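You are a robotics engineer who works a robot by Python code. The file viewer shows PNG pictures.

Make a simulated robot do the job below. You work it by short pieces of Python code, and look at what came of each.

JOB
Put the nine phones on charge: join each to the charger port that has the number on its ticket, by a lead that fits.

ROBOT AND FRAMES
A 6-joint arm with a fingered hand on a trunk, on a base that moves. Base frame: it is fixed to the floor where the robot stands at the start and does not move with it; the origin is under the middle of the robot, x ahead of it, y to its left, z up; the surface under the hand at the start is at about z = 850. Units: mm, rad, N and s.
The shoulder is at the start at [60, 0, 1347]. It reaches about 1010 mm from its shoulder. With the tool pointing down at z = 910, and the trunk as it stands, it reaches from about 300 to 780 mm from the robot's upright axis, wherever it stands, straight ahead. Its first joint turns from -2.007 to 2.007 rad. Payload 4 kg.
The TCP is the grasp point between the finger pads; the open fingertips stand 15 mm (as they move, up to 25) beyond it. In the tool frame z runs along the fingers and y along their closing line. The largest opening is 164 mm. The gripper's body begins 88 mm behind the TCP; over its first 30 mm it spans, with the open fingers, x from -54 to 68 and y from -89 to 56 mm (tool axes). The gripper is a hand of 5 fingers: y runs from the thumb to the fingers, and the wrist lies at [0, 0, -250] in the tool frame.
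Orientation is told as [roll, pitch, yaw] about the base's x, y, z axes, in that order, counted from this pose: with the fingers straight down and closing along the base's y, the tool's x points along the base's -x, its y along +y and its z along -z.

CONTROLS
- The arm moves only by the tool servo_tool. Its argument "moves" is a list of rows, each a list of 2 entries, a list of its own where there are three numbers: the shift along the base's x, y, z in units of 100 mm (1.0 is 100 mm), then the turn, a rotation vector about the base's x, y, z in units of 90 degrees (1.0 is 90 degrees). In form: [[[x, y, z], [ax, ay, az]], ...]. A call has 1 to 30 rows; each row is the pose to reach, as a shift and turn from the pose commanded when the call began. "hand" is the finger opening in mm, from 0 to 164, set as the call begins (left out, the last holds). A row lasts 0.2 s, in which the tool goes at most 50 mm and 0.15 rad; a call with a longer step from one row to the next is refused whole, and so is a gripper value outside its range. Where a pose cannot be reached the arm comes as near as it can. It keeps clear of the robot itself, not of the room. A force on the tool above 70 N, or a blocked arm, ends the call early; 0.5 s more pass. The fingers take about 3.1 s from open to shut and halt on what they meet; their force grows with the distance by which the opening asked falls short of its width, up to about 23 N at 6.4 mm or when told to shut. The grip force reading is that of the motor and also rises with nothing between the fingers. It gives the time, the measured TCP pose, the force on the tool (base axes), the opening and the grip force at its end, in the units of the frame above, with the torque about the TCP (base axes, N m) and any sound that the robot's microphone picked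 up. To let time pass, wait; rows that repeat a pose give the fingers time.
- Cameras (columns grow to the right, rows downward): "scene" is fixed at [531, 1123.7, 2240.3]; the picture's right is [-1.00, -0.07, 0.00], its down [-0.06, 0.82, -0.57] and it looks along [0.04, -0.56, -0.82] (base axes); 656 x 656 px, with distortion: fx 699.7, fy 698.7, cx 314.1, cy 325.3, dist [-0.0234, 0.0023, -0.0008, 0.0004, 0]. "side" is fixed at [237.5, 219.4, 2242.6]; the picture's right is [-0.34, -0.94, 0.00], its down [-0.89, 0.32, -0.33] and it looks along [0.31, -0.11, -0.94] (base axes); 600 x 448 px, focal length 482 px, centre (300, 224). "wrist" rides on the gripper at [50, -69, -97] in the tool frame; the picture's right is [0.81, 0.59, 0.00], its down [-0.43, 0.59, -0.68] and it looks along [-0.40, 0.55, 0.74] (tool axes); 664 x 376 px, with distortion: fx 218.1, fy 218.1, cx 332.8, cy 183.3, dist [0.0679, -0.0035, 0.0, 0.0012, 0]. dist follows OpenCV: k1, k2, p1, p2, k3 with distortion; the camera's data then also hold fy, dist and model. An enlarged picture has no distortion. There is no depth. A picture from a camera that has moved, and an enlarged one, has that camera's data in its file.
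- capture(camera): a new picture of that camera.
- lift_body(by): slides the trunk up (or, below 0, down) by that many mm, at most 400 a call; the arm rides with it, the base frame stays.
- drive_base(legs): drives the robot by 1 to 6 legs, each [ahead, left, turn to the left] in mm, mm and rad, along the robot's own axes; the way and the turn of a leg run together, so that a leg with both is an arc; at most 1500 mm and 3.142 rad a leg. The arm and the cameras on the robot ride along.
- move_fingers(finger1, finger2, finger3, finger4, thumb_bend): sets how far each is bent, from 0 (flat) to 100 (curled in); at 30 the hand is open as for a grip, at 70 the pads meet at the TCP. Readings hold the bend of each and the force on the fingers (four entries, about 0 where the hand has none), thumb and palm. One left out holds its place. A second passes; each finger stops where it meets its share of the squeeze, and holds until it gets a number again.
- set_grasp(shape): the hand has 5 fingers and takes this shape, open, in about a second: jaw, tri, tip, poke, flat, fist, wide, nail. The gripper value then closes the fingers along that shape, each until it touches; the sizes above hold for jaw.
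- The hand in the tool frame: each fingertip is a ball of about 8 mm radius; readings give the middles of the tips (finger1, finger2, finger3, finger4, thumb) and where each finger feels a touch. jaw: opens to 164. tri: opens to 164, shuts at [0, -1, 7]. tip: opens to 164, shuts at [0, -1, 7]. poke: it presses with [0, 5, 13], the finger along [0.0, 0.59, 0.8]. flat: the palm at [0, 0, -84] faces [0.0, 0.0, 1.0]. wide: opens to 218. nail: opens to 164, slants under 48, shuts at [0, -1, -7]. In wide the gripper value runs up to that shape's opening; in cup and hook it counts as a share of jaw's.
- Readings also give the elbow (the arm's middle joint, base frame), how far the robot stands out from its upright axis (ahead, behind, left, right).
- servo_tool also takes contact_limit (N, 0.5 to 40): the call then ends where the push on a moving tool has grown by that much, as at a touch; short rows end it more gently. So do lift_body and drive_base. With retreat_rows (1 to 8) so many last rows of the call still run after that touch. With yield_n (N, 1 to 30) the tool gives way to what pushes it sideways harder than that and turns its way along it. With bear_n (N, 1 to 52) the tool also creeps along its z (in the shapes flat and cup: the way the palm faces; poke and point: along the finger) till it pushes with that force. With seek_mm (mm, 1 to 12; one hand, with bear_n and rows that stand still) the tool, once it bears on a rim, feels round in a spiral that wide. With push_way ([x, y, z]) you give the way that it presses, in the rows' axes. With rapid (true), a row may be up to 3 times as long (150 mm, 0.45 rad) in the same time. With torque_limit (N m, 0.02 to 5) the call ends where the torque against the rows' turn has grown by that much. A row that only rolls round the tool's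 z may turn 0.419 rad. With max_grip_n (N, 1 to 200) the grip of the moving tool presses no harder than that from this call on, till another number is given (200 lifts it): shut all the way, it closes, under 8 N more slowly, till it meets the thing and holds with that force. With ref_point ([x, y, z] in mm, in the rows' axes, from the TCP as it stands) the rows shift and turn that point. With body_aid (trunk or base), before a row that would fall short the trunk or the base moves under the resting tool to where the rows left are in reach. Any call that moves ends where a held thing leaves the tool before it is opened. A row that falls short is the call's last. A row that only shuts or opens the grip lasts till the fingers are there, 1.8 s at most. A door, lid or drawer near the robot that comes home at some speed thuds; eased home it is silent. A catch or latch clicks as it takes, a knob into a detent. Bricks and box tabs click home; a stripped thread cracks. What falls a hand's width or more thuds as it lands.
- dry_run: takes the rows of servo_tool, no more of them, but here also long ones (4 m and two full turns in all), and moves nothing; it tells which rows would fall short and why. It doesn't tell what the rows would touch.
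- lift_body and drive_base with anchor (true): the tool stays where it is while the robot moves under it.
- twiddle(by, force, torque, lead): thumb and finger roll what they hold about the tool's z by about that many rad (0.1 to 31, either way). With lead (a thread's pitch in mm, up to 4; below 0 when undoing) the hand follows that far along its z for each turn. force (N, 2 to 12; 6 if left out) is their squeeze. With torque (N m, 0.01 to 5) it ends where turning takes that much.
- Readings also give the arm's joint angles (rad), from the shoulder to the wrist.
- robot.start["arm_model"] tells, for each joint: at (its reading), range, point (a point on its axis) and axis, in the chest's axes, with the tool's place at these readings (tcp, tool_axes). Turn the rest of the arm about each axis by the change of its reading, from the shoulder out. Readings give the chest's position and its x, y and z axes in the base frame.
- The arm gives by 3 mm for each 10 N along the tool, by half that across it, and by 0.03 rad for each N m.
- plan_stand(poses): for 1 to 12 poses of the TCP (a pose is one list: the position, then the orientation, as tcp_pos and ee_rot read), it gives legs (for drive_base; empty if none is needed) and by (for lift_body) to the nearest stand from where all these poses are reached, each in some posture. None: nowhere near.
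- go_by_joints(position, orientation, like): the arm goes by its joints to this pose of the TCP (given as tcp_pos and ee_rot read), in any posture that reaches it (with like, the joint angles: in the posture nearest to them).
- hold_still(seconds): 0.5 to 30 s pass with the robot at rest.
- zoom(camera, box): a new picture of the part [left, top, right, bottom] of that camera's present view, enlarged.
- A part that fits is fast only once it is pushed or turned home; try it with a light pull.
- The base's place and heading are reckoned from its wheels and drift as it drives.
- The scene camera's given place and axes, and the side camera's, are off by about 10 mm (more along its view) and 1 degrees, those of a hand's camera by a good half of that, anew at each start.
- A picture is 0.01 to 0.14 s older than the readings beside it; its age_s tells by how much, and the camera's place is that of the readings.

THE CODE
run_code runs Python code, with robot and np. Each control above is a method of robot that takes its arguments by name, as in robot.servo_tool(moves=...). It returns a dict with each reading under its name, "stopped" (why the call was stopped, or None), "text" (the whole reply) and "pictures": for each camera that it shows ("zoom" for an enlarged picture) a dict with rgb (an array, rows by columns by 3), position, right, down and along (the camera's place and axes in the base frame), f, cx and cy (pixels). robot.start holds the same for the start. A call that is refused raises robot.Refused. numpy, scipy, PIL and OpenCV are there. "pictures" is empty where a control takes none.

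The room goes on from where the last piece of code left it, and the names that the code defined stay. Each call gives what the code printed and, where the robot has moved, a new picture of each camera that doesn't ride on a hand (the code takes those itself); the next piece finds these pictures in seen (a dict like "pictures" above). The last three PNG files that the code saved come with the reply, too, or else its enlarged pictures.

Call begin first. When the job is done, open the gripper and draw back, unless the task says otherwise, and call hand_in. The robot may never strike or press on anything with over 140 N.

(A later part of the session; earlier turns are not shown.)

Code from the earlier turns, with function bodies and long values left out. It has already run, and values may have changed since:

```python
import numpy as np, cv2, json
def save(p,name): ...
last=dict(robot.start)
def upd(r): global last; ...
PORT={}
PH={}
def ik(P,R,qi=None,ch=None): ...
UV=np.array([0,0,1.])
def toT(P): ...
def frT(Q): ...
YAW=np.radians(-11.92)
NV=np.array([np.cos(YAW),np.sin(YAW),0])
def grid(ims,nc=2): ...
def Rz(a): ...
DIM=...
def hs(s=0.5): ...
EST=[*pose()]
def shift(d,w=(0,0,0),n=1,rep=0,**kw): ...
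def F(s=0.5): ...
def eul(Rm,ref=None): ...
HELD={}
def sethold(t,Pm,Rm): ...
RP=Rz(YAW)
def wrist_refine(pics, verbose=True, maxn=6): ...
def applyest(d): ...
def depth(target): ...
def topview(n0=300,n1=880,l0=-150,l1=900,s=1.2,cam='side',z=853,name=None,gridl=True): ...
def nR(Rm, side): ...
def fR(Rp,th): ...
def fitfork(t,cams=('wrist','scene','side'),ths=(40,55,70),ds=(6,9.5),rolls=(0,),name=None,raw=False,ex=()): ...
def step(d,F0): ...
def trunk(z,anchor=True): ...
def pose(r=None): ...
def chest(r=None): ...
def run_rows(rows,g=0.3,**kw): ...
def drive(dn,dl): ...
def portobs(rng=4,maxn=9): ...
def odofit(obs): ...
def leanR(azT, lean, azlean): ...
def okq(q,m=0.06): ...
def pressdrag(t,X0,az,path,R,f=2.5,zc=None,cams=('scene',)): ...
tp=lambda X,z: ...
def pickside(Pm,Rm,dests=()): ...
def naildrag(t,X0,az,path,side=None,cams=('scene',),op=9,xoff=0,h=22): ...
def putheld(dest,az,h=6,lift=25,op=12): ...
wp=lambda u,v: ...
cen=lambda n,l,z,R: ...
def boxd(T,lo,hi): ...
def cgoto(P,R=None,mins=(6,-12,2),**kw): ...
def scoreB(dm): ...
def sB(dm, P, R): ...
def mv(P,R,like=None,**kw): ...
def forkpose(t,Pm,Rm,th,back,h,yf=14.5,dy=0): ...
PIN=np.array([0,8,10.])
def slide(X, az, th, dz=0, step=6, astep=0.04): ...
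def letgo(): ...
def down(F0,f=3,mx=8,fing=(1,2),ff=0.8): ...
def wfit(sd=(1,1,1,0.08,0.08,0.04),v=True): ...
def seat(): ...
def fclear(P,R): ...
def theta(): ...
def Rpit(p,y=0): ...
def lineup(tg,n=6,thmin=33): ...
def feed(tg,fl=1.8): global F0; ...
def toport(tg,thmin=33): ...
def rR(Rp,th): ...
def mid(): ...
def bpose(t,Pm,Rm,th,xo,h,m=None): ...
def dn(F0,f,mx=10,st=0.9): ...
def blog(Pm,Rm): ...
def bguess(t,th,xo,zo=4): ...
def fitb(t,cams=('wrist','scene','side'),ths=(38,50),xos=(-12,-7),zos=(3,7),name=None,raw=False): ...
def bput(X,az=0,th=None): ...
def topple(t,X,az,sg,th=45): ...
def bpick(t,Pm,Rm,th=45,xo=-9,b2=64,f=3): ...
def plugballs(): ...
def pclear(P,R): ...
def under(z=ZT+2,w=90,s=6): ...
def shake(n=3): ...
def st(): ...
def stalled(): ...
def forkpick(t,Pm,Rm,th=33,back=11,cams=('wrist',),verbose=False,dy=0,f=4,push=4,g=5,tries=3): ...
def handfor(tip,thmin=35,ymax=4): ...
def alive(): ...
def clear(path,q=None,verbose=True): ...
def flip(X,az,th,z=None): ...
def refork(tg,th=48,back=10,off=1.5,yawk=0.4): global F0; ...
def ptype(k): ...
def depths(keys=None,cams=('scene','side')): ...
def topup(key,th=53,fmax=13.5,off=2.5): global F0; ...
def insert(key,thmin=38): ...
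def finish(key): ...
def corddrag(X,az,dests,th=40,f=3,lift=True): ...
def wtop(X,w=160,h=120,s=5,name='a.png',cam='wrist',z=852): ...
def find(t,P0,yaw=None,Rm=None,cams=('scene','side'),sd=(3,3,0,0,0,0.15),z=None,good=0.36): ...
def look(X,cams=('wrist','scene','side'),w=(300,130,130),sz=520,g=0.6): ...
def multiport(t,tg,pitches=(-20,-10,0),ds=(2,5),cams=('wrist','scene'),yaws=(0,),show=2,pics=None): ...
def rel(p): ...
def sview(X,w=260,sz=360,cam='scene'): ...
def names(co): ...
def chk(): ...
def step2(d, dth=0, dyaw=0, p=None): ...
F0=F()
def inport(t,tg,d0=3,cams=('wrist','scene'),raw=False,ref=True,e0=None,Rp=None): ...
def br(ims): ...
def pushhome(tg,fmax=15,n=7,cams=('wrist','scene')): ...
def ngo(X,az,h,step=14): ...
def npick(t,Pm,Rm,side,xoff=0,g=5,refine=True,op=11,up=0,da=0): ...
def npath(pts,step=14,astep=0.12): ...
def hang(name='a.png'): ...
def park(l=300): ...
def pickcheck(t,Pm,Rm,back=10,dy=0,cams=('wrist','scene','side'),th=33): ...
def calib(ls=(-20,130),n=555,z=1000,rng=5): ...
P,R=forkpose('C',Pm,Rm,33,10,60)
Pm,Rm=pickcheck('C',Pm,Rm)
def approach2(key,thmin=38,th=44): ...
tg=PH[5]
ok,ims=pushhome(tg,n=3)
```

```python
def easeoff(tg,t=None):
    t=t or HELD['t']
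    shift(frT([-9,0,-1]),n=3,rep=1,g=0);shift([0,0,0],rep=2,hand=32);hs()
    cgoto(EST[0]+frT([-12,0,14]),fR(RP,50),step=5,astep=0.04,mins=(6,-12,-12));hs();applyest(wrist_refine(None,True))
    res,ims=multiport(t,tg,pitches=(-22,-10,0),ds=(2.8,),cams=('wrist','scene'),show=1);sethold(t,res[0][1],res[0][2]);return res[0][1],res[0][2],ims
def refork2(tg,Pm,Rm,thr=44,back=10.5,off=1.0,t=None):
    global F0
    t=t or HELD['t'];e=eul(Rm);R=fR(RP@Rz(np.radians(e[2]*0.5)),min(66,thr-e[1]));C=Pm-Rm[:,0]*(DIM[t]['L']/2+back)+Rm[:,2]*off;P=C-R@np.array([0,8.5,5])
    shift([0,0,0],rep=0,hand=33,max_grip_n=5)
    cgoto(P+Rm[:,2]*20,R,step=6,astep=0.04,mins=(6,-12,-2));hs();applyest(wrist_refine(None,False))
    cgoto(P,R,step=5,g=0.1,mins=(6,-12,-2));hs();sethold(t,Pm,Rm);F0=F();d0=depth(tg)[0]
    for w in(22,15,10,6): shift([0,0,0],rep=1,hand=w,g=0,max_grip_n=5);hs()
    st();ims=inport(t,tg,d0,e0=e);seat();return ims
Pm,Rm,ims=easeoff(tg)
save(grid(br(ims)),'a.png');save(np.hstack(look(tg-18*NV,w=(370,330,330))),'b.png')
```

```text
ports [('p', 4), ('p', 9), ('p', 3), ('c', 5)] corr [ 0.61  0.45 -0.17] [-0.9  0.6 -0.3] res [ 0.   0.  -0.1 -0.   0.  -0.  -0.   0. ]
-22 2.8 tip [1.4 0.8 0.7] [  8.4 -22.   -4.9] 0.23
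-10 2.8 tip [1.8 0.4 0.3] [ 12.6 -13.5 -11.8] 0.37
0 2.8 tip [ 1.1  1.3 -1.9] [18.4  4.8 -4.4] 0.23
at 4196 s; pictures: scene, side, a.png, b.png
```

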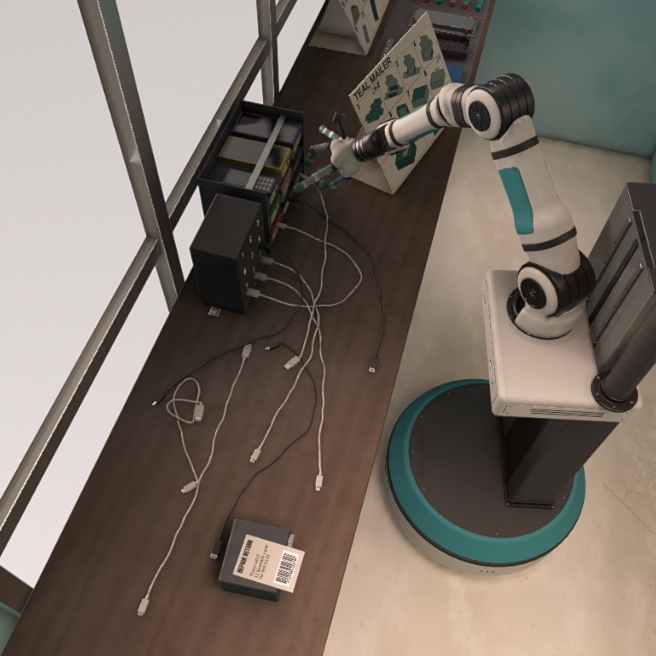

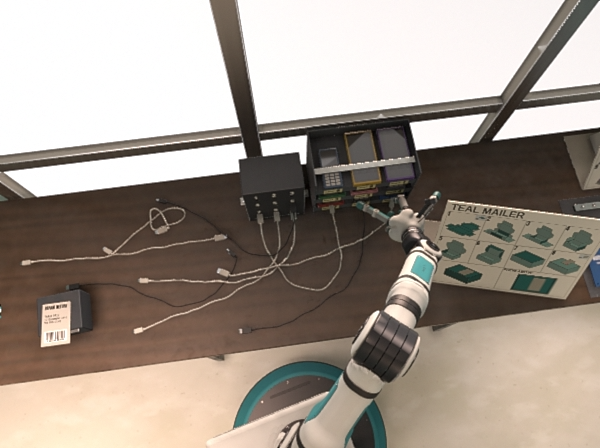

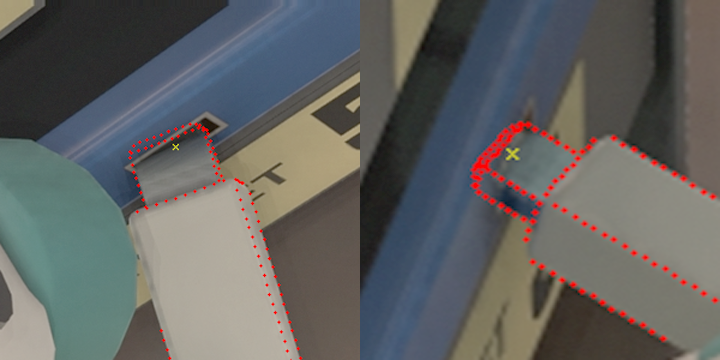

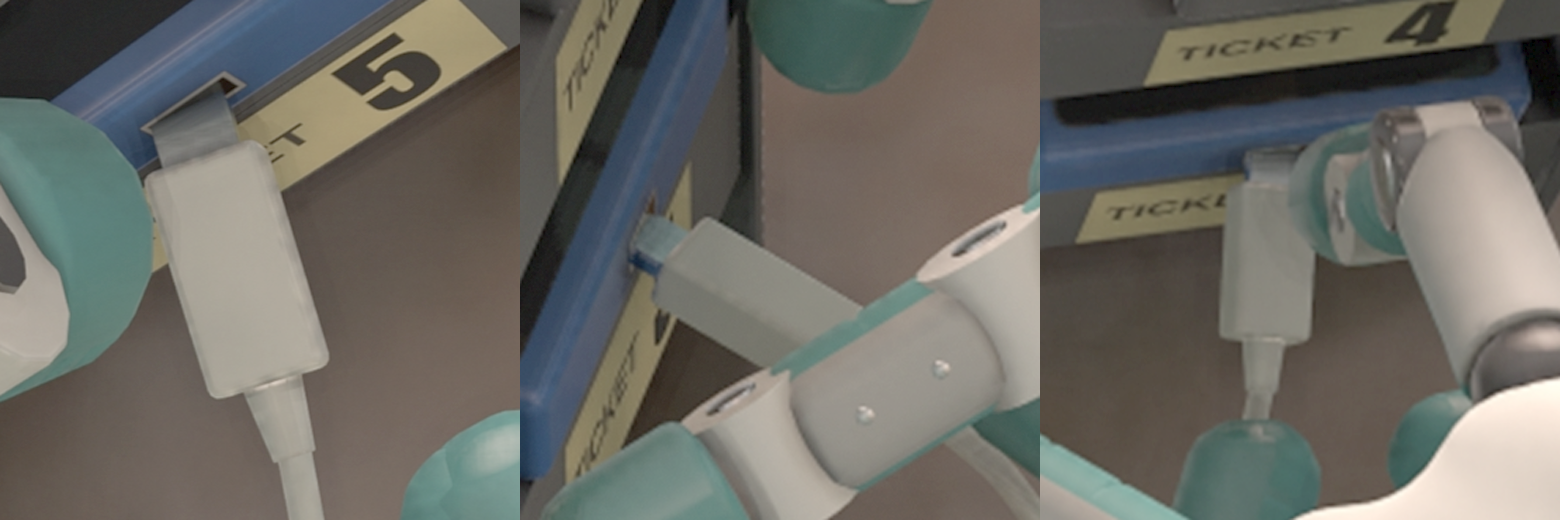

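```python
ims=refork2(tg,Pm,Rm,thr=42)
save(grid(br(ims)),'a.png');save(np.hstack(look(tg-18*NV,w=(370,330,330))),'b.png')
```

```text
[0.0, 68.0, 68.0, 0.0, 69.0] [[7.6, 8.9, 7.7], [-6.7, 8.6, 7.3]] [0.1, -10.9, 6.9] [0.0, 0.1] 0.1 5.2
  in port: tip [ 1.1  0.5 -1. ] rpy [ 18.8 -17.2  -7.8] [np.float64(0.39), np.float64(0.35), np.float64(0.31), np.float64(0.28), np.float64(0.23)] rear [ 2.5  4.9 13.4]
   fingers behind face 6.8, above axis 1.6, side -2.5 [0.0, 0.1]
at 4207 s; pictures: scene, side, a.png, b.png
```

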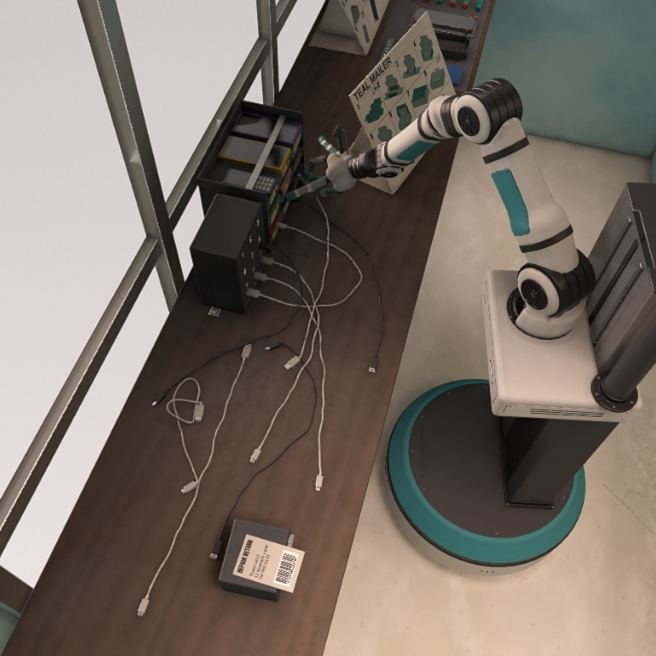

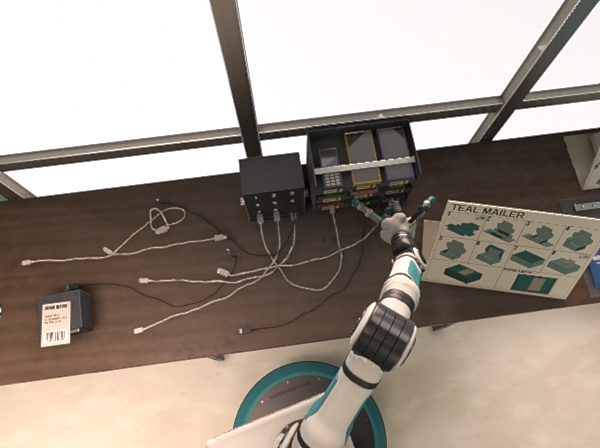

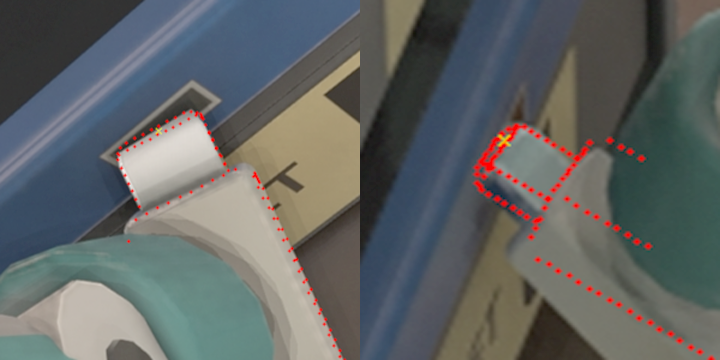

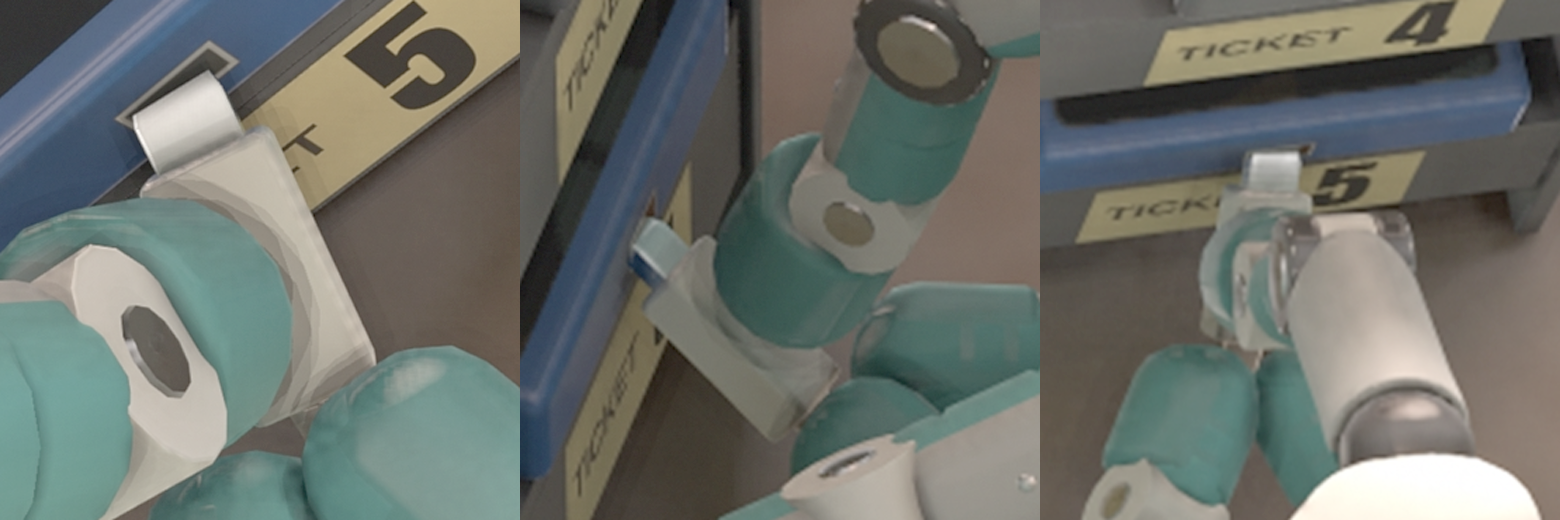

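```python
shift(frT([-4,0,3]),n=2,rep=1,g=0);shift([0,0,0],rep=2,hand=42);hs()
cgoto(EST[0]+frT([-14,0,14]),step=5,astep=0.04,mins=(6,-12,-12));hs();applyest(wrist_refine(None,True))
res,ims=multiport('C',tg,pitches=(-45,-33,-22),ds=(1.0,),yaws=(-10,),cams=('wrist','scene'),show=1)
save(grid(br(ims)),'a.png');save(np.hstack(look(tg-28*NV-15*UV,w=(376,500,500))),'b.png')
```

```text
ports [('p', 4), ('p', 9), ('p', 3)] corr [-1.09  1.35  0.06] [ 2.4 -1.  -1.9] res [ 0.   0.  -0.   0.1 -0.  -0. ]
-45 1.0 tip [1.2 0.3 0.5] [ 19.  -35.8 -17.6] 0.42
-33 1.0 tip [1.2 0.4 0.4] [ 19.1 -35.3 -17.5] 0.45
-22 1.0 tip [ 1.4  0.7 -0.9] [ 19.1 -21.1 -11.3] 0.32
at 4212 s; pictures: scene, side, a.png, b.png
```

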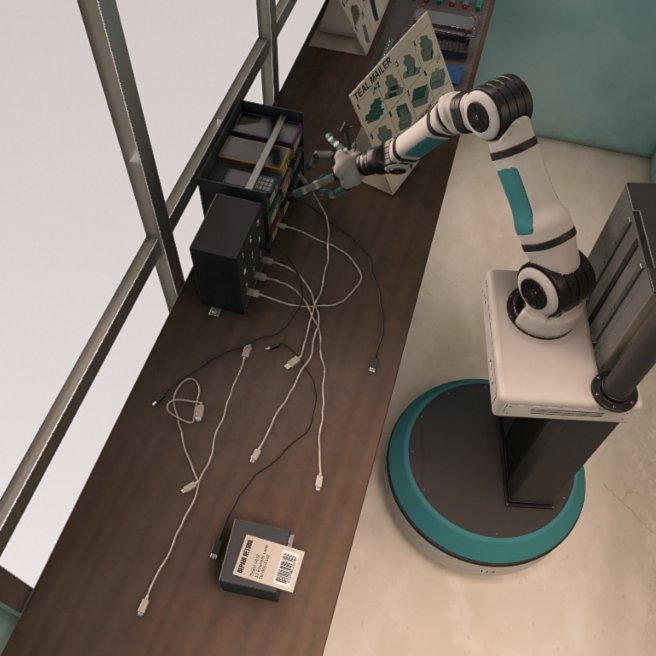

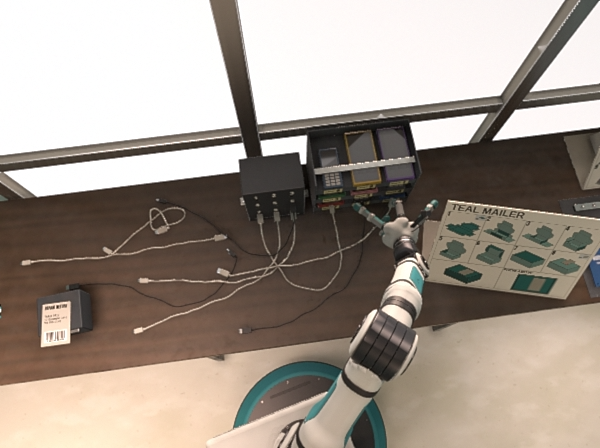

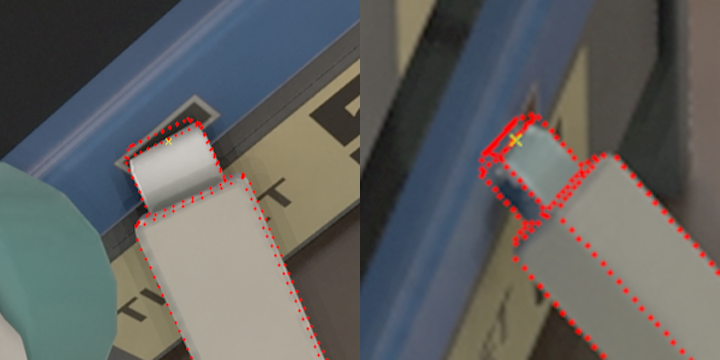

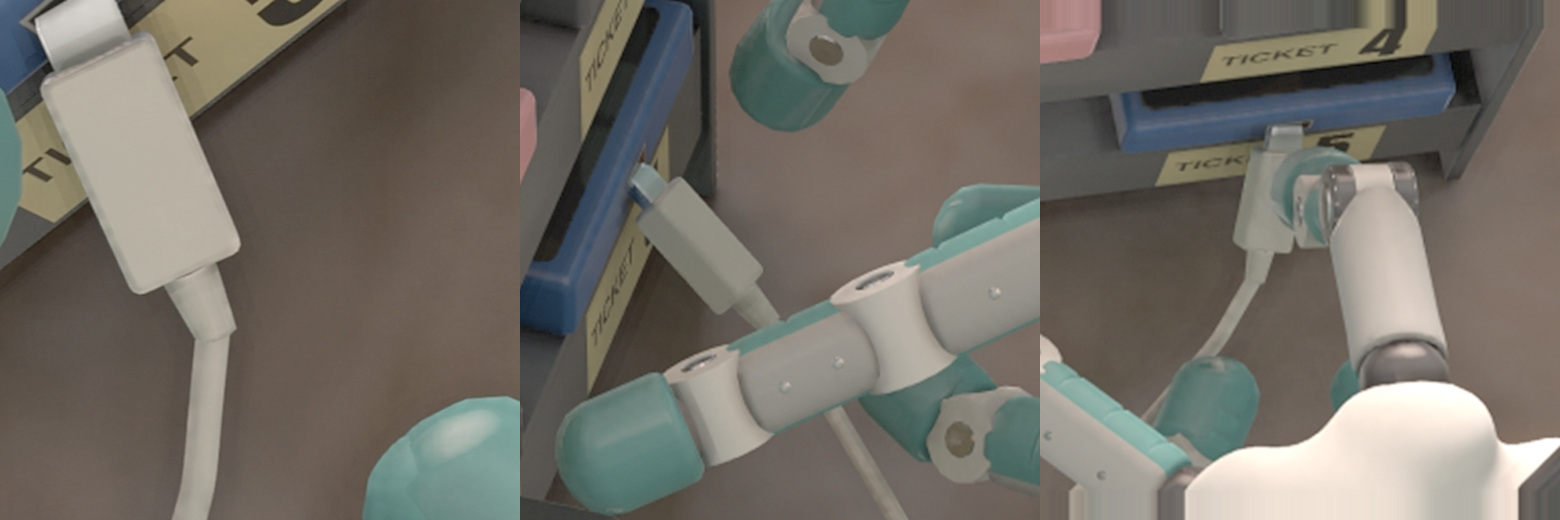

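```python
cgoto(EST[0]+frT([-30,0,50]),step=15,mins=(6,-12,-12));cgoto(frT([520,-20,1060]),fR(RP,35),step=20);hs()
topview(380,720,-200,520,s=2,cam='scene',name='a.png');topview(380,720,-200,520,s=2,cam='side',name='b.png');
```

```text
clear [  3. 109.  73.]
Traceback (most recent call last):
  File "code302", line 1, in <module>
    cgoto(EST[0]+frT([-30,0,50]),step=15,mins=(6,-12,-12));cgoto(frT([520,-20,1060]),fR(RP,35),step=20);hs()
                                                           ~~~~~^^^^^^^^^^^^^^^^^^^^^^^^^^^^^^^^^^^^^^^
  File "code154", line 14, in cgoto
    if any(a<b for a,b in zip(m,mins)): print('clear',np.round(m));raise RuntimeError('too close')
                                                                   ^^^^^^^^^^^^^^^^^^^^^^^^^^^^^^^
RuntimeError: too close
at 4213 s; pictures: scene, side
```

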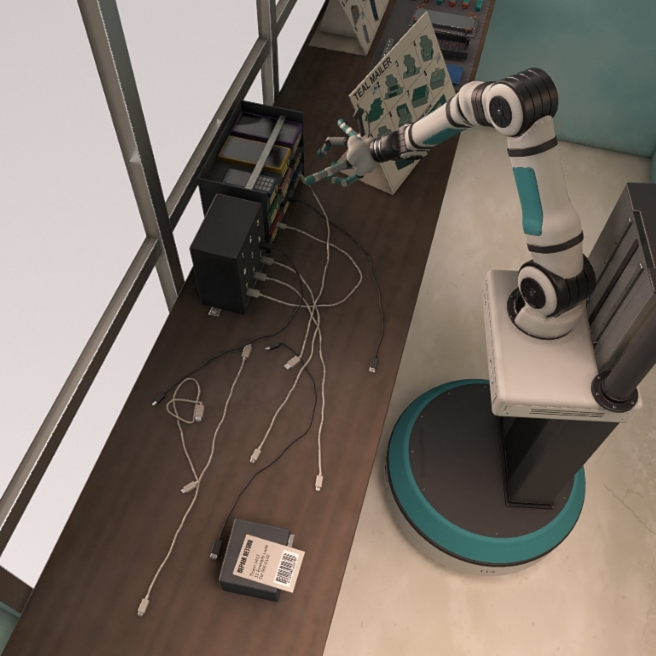

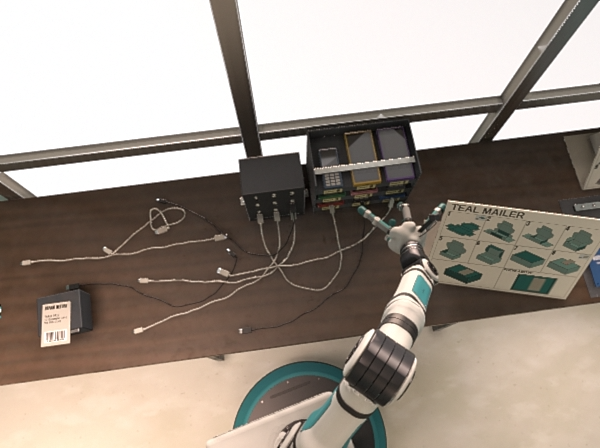

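```python
topview(380,720,-200,520,s=2,cam='scene',name='a.png');topview(380,720,-200,520,s=2,cam='side',name='b.png');
```

```text
at 4213 s; pictures: a.png, b.png
```

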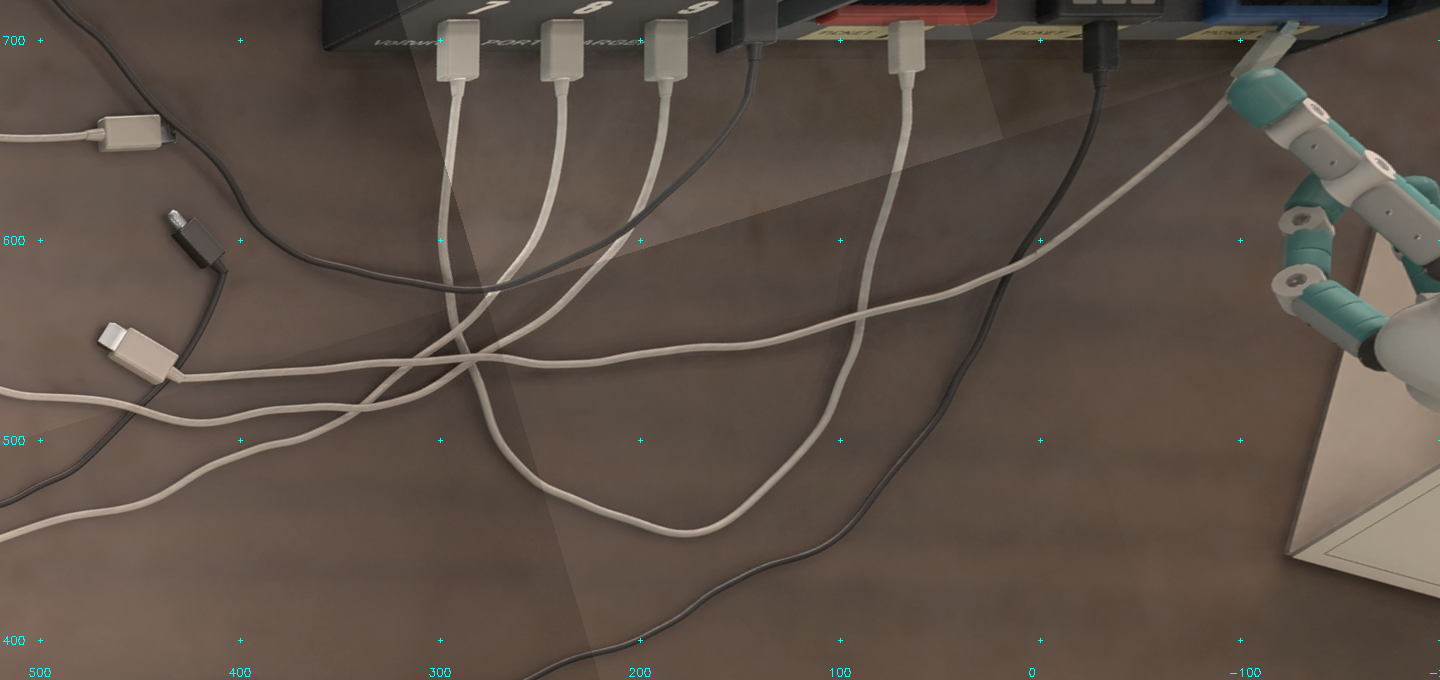

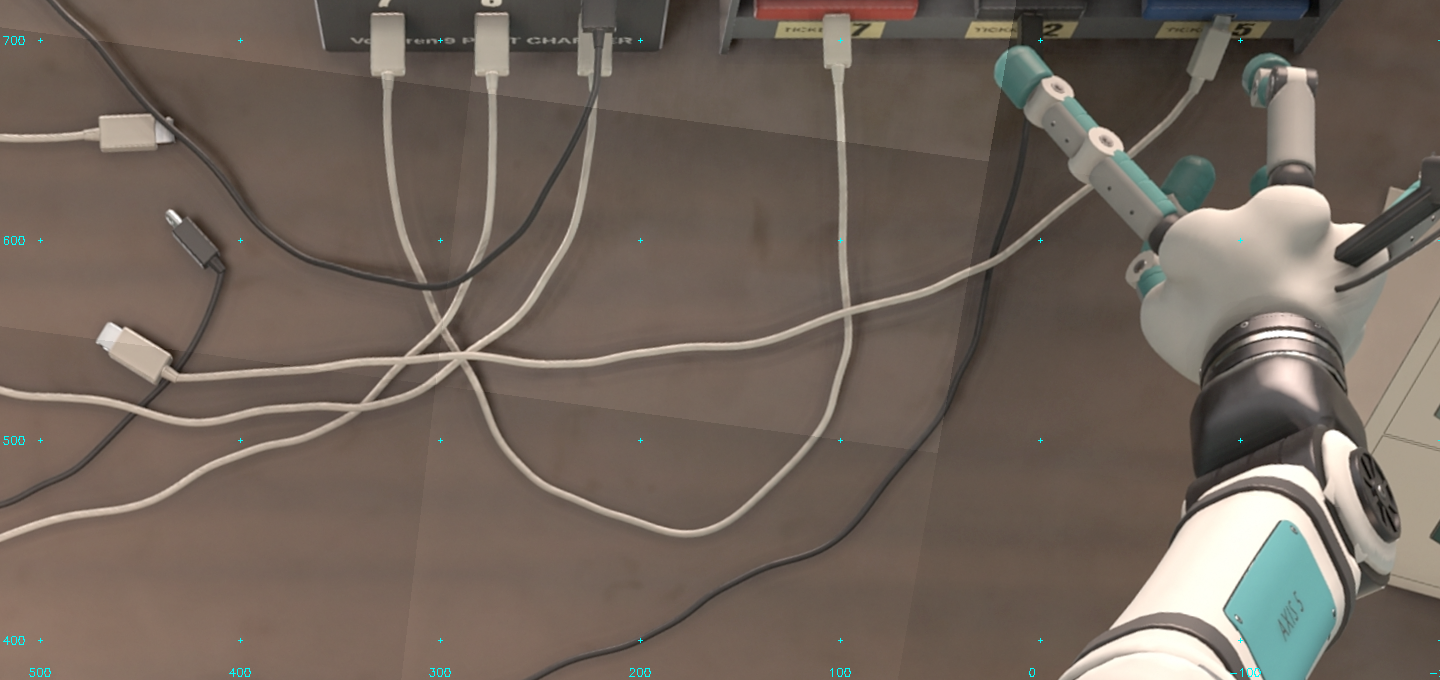

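```python
sc_,Pm,Rm=res[0]
for th_ in(54,58,62):
  for az in(-8,-12,-16):
    R=fR(RP@Rz(np.radians(az)),th_);C=Pm-Rm[:,0]*(12+9.0)-Rm[:,2]*2.0;P=C-R@np.array([0,8.5,5]);print(th_,az,np.round(clear([(P,R)],verbose=False)),np.round(clear([(P+frT([0,5,0]),R)],verbose=False)))
print(toT(C)-toT(tg),last['fingertips'])
save(grid(br(ims)),'a.png')
```

```text
54 -8 [ 55.   4. -10.] [ 59.   4. -10.]
54 -12 [ 60.   4. -10.] [ 64.   4. -10.]
54 -16 [ 66.   4. -10.] [ 70.   4. -10.]
58 -8 [54.  3. -7.] [58.  3. -7.]
58 -12 [ 60.   3. -10.] [ 63.   3. -10.]
58 -16 [ 65.   3. -10.] [ 68.   3. -10.]
62 -8 [54.  2. -4.] [58.  2. -4.]
62 -12 [ 59.   2. -10.] [ 63.   2. -10.]
62 -16 [ 62.   2. -10.] [ 64.   2. -10.]
[-28.69  10.46 -24.26] [[110.7, -36.5, -9.5], [16.9, 22.7, 7.8], [-16.6, 24.3, 7.2], [-113.1, -37.4, -11.3], [0.4, -28.8, 7.2]]
at 4213 s; pictures: a.png
```

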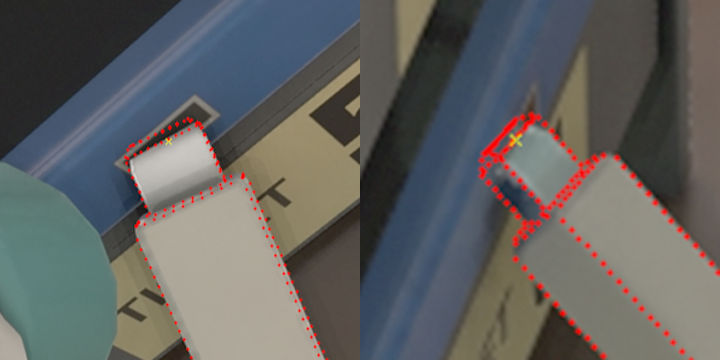

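```python
HELD.clear()
cgoto(frT([560,40,1000]),fR(RP,45),step=20)
Pm,Rm,ims=find('A',frT([541,446,854]),yaw=YAW+np.radians(60),cams=('scene','side'),sd=(3,3,0,0,0,0.1))
b_=pickside(Pm,Rm,[((385,410),80),((455,305),10)]);print(b_)
side=b_[1];R=nR(Rm,side)
P=frT([470,330,1030]);q=ik(P,R,b_[2])[0];mv(P,R,like=q)
cgoto(Pm+[0,0,75],R,step=22);upd(robot.set_grasp(shape='nail'))
Pm,Rm=npick('A',Pm,Rm,side,op=9,xoff=3,up=1.5)
save(np.hstack(look(EST[0]-[0,0,10],w=(370,400,400))),'a.png');topview(330,720,-150,620,s=1.7,cam='scene',name='b.png');
```

```text
find A [541.57 449.15 854.  ] [ 0.   0.  58.5] 0.54 2
(np.float64(4.636346819607713), -1, array([-0.11,  0.52,  0.  ,  1.82, -0.  ,  0.8 , -2.25]))
find A [541.16 448.85 854.  ] [ 0.   0.  55.8] 0.59 2
down [540.9 453.4 847.8] [0.1, 0.0, 0.0, 0.0, 0.0, 0.0]
held 12.4 [0.0, 3.1, 3.1, 0.0, 5.7, 0.1] None
at 4245 s; pictures: scene, side, a.png, b.png
```

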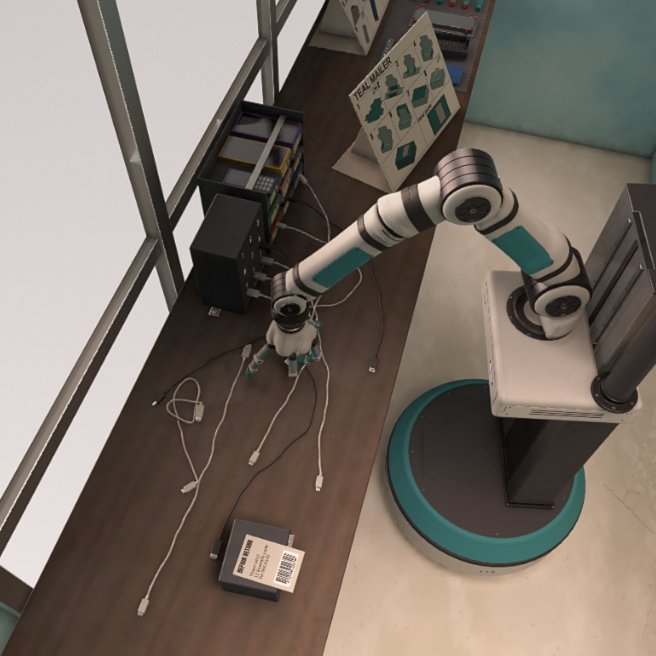

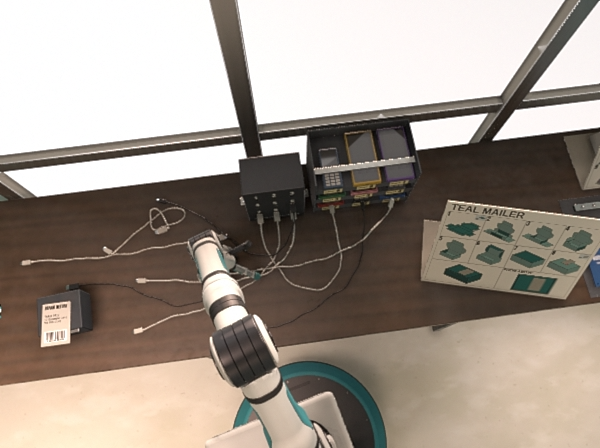

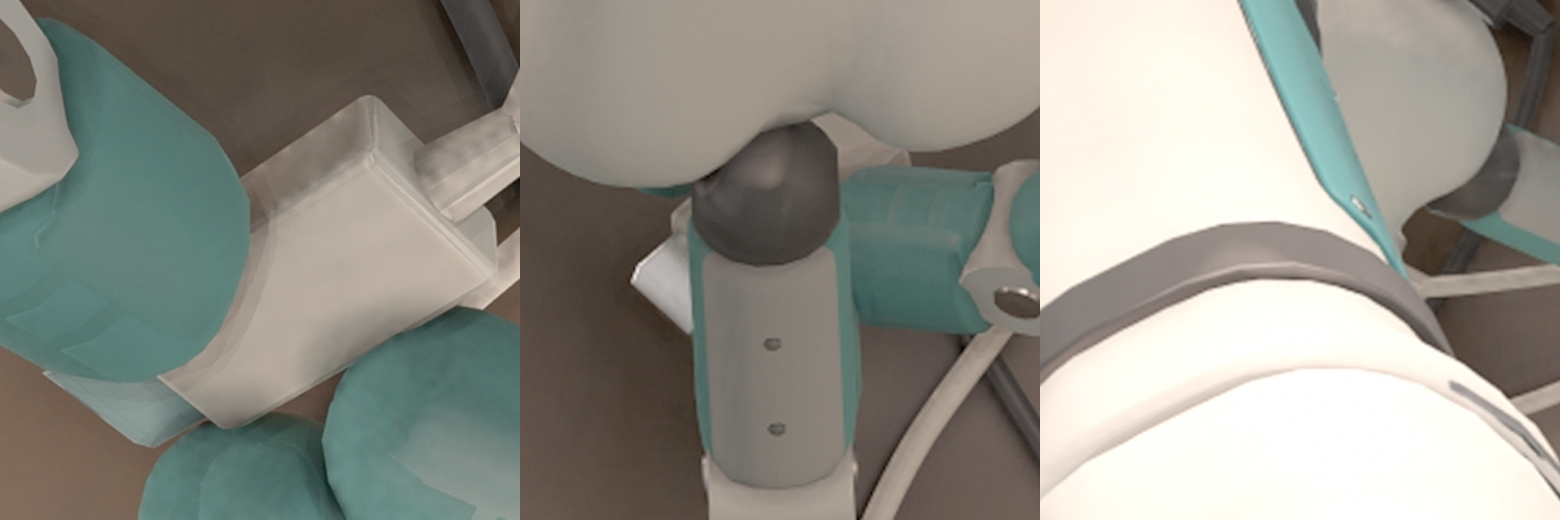

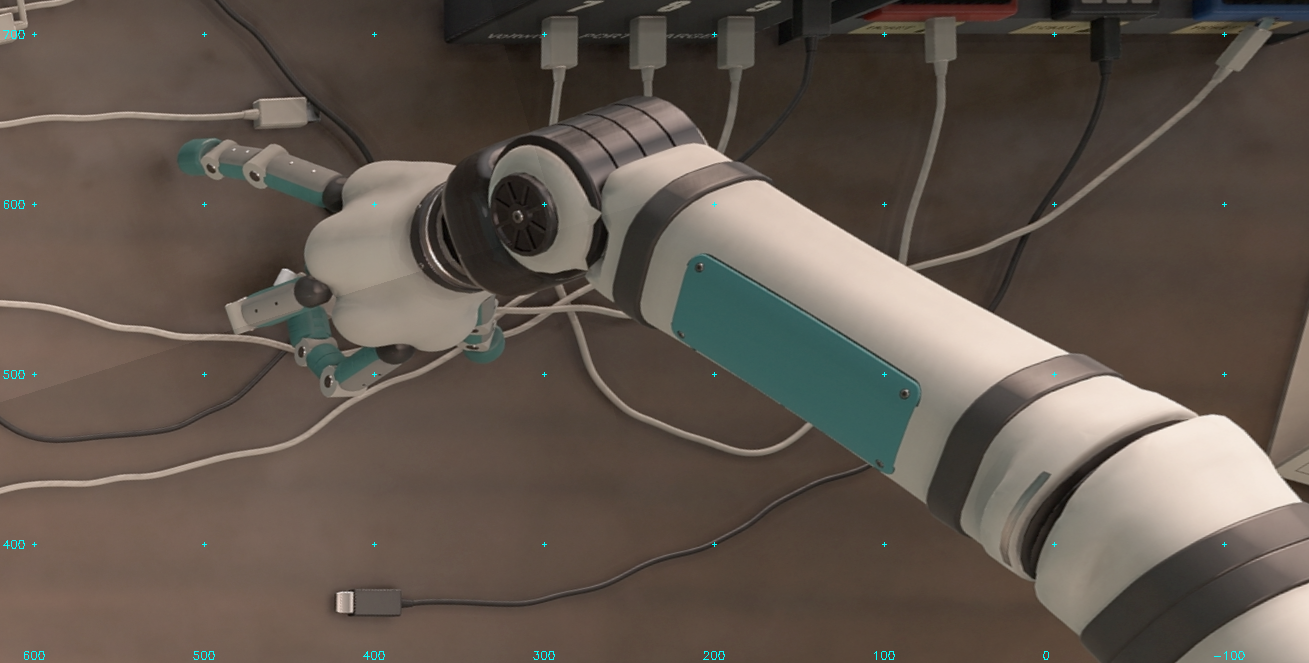

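```python
npath([((470,425),90,45),((400,390),95,45)]);
save(np.hstack(look(PH[5]-20*NV-15*UV,cams=('scene','side'),w=(400,400))),'a.png')
npath([((385,335),60,40),((410,300),30,30),((452,300),8,22)])
topview(330,720,-150,620,s=1.7,cam='scene',name='b.png');topview(330,720,-150,620,s=1.7,cam='side',name='c.png');
```

```text
npath [400. 390. 895.] [-0.09  0.23  0.    2.34  0.    0.57 -2.91] 12.4 [0.1, 3.1, 2.9, 0.1, 5.7] None
npath [452. 300. 872.] [ 0.16  0.36  0.    2.23 -0.01  0.55 -1.64] 12.3 [0.0, 3.1, 3.0, 0.1, 5.5] None
at 4252 s; pictures: scene, side, a.png, b.png, c.png
```

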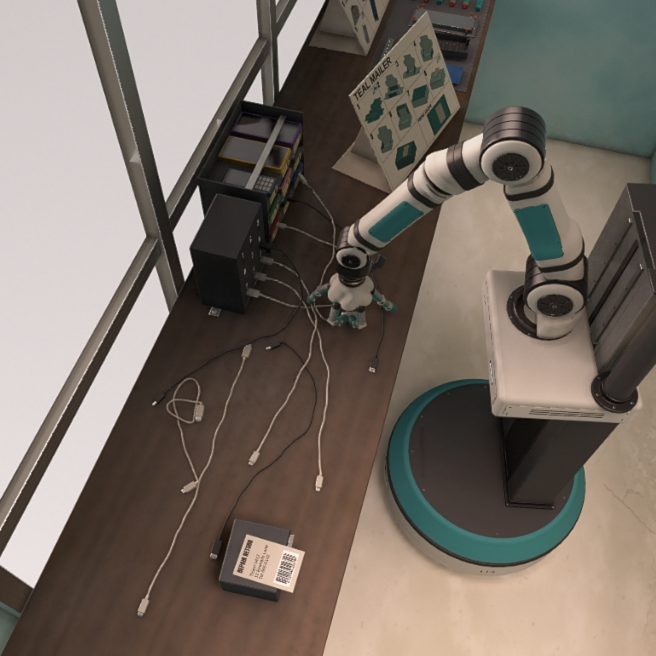

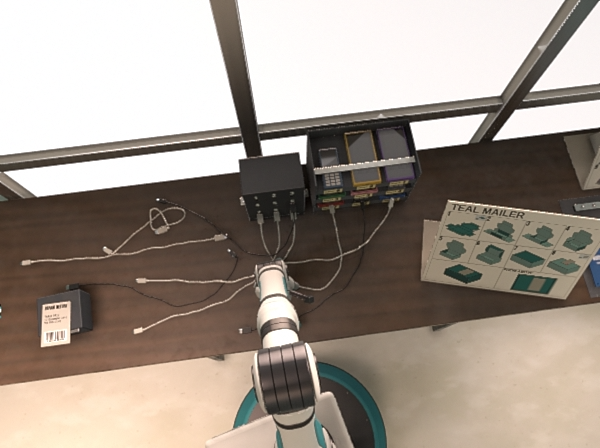

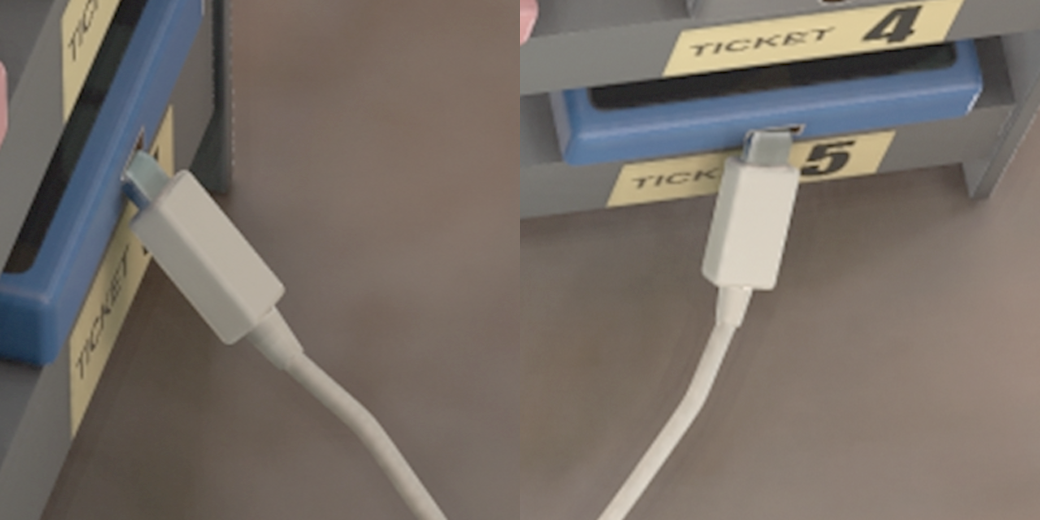

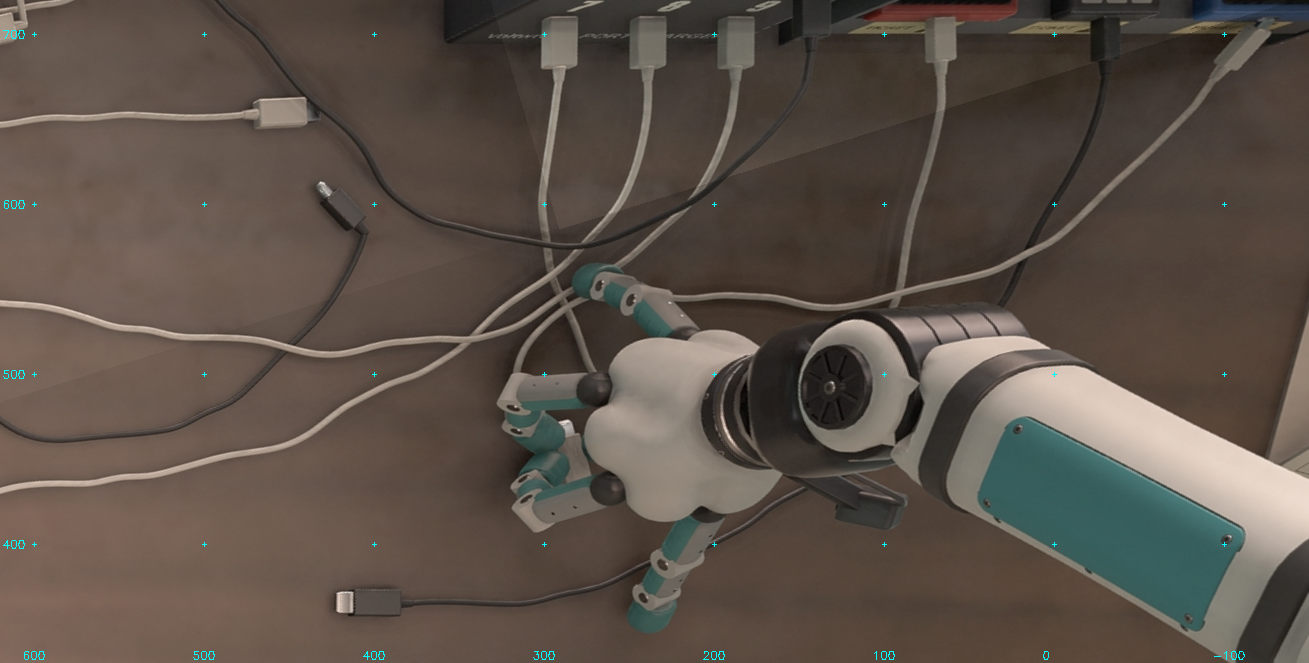

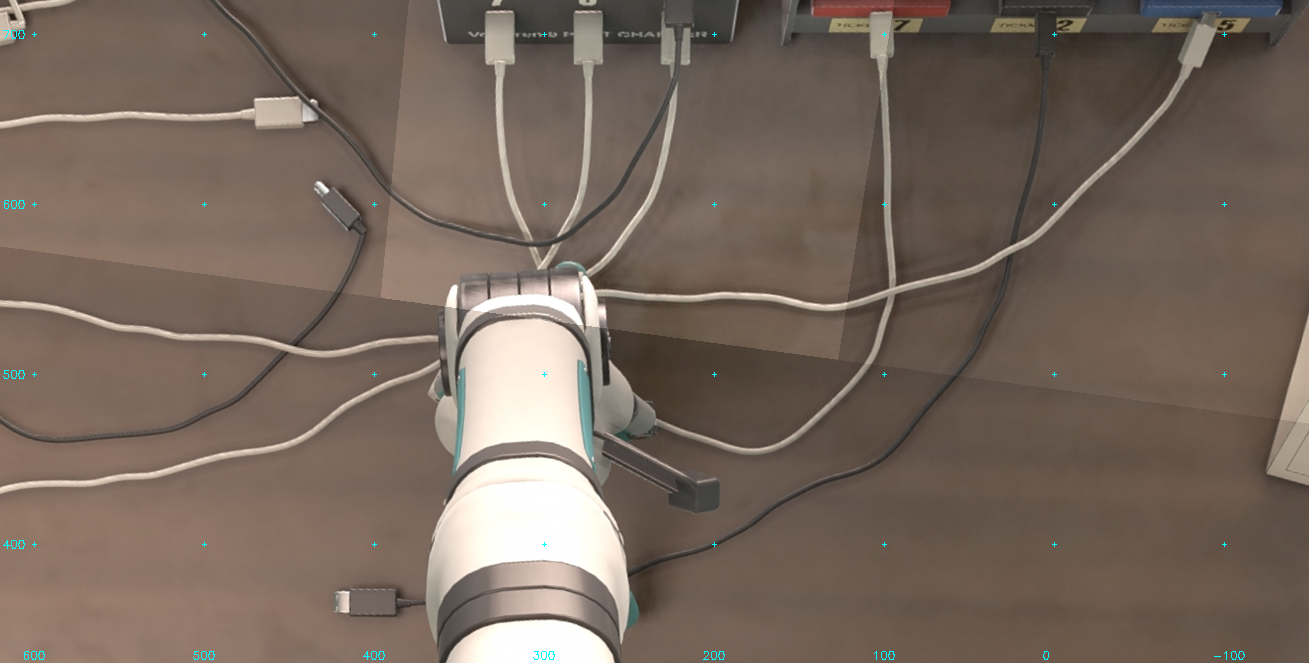

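```python
npath([((450,300),40,110),((440,260),85,215),((400,170),100,260)],step=16)
topview(330,720,-150,620,s=1.4,cam='scene',name='a.png')
npath([((365,185),100,150),((365,245),70,70),((400,285),35,35),((448,302),12,22)],step=14)
topview(330,720,-150,620,s=1.7,cam='scene',name='b.png');topview(330,720,-150,620,s=1.7,cam='side',name='c.png');
```

```text
ik [ 440.  260. 1065.] [ 0.23 -0.04  0.    2.14 -0.04  1.04 -3.  ] 10.3599657979957
Traceback (most recent call last):
  File "code307", line 1, in <module>
    npath([((450,300),40,110),((440,260),85,215),((400,170),100,260)],step=16)
    ~~~~~^^^^^^^^^^^^^^^^^^^^^^^^^^^^^^^^^^^^^^^^^^^^^^^^^^^^^^^^^^^^^^^^^^^^^
  File "code280", line 11, in npath
    if e>0.5 or not okq(q,0.01): print('ik',toT(P).round(),q.round(2),e);raise RuntimeError('reach')
                                                                         ^^^^^^^^^^^^^^^^^^^^^^^^^^^
RuntimeError: reach
at 4252 s; pictures: none, as the robot has not moved
```

```python
npath([((450,300),30,110),((440,260),55,215),((400,170),55,260)],step=16)
topview(330,720,-150,620,s=1.4,cam='scene',name='a.png')
npath([((365,185),55,150),((365,245),50,70),((400,285),30,35),((448,302),12,22)],step=14)
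topview(330,720,-150,620,s=1.7,cam='scene',name='b.png');topview(330,720,-150,620,s=1.7,cam='side',name='c.png');
```

```text
npath [ 399.  170. 1110.] [ 0.52 -0.16  0.    2.14 -0.    1.16 -2.81] 12.3 [0.1, 3.1, 2.9, 0.0, 5.6] None
npath [448. 302. 872.] [ 0.16  0.35  0.    2.25 -0.    0.54 -1.7 ] 12.2 [0.1, 3.5, 2.7, 0.0, 6.3] None
at 4266 s; pictures: scene, side, a.png, b.png, c.png
```

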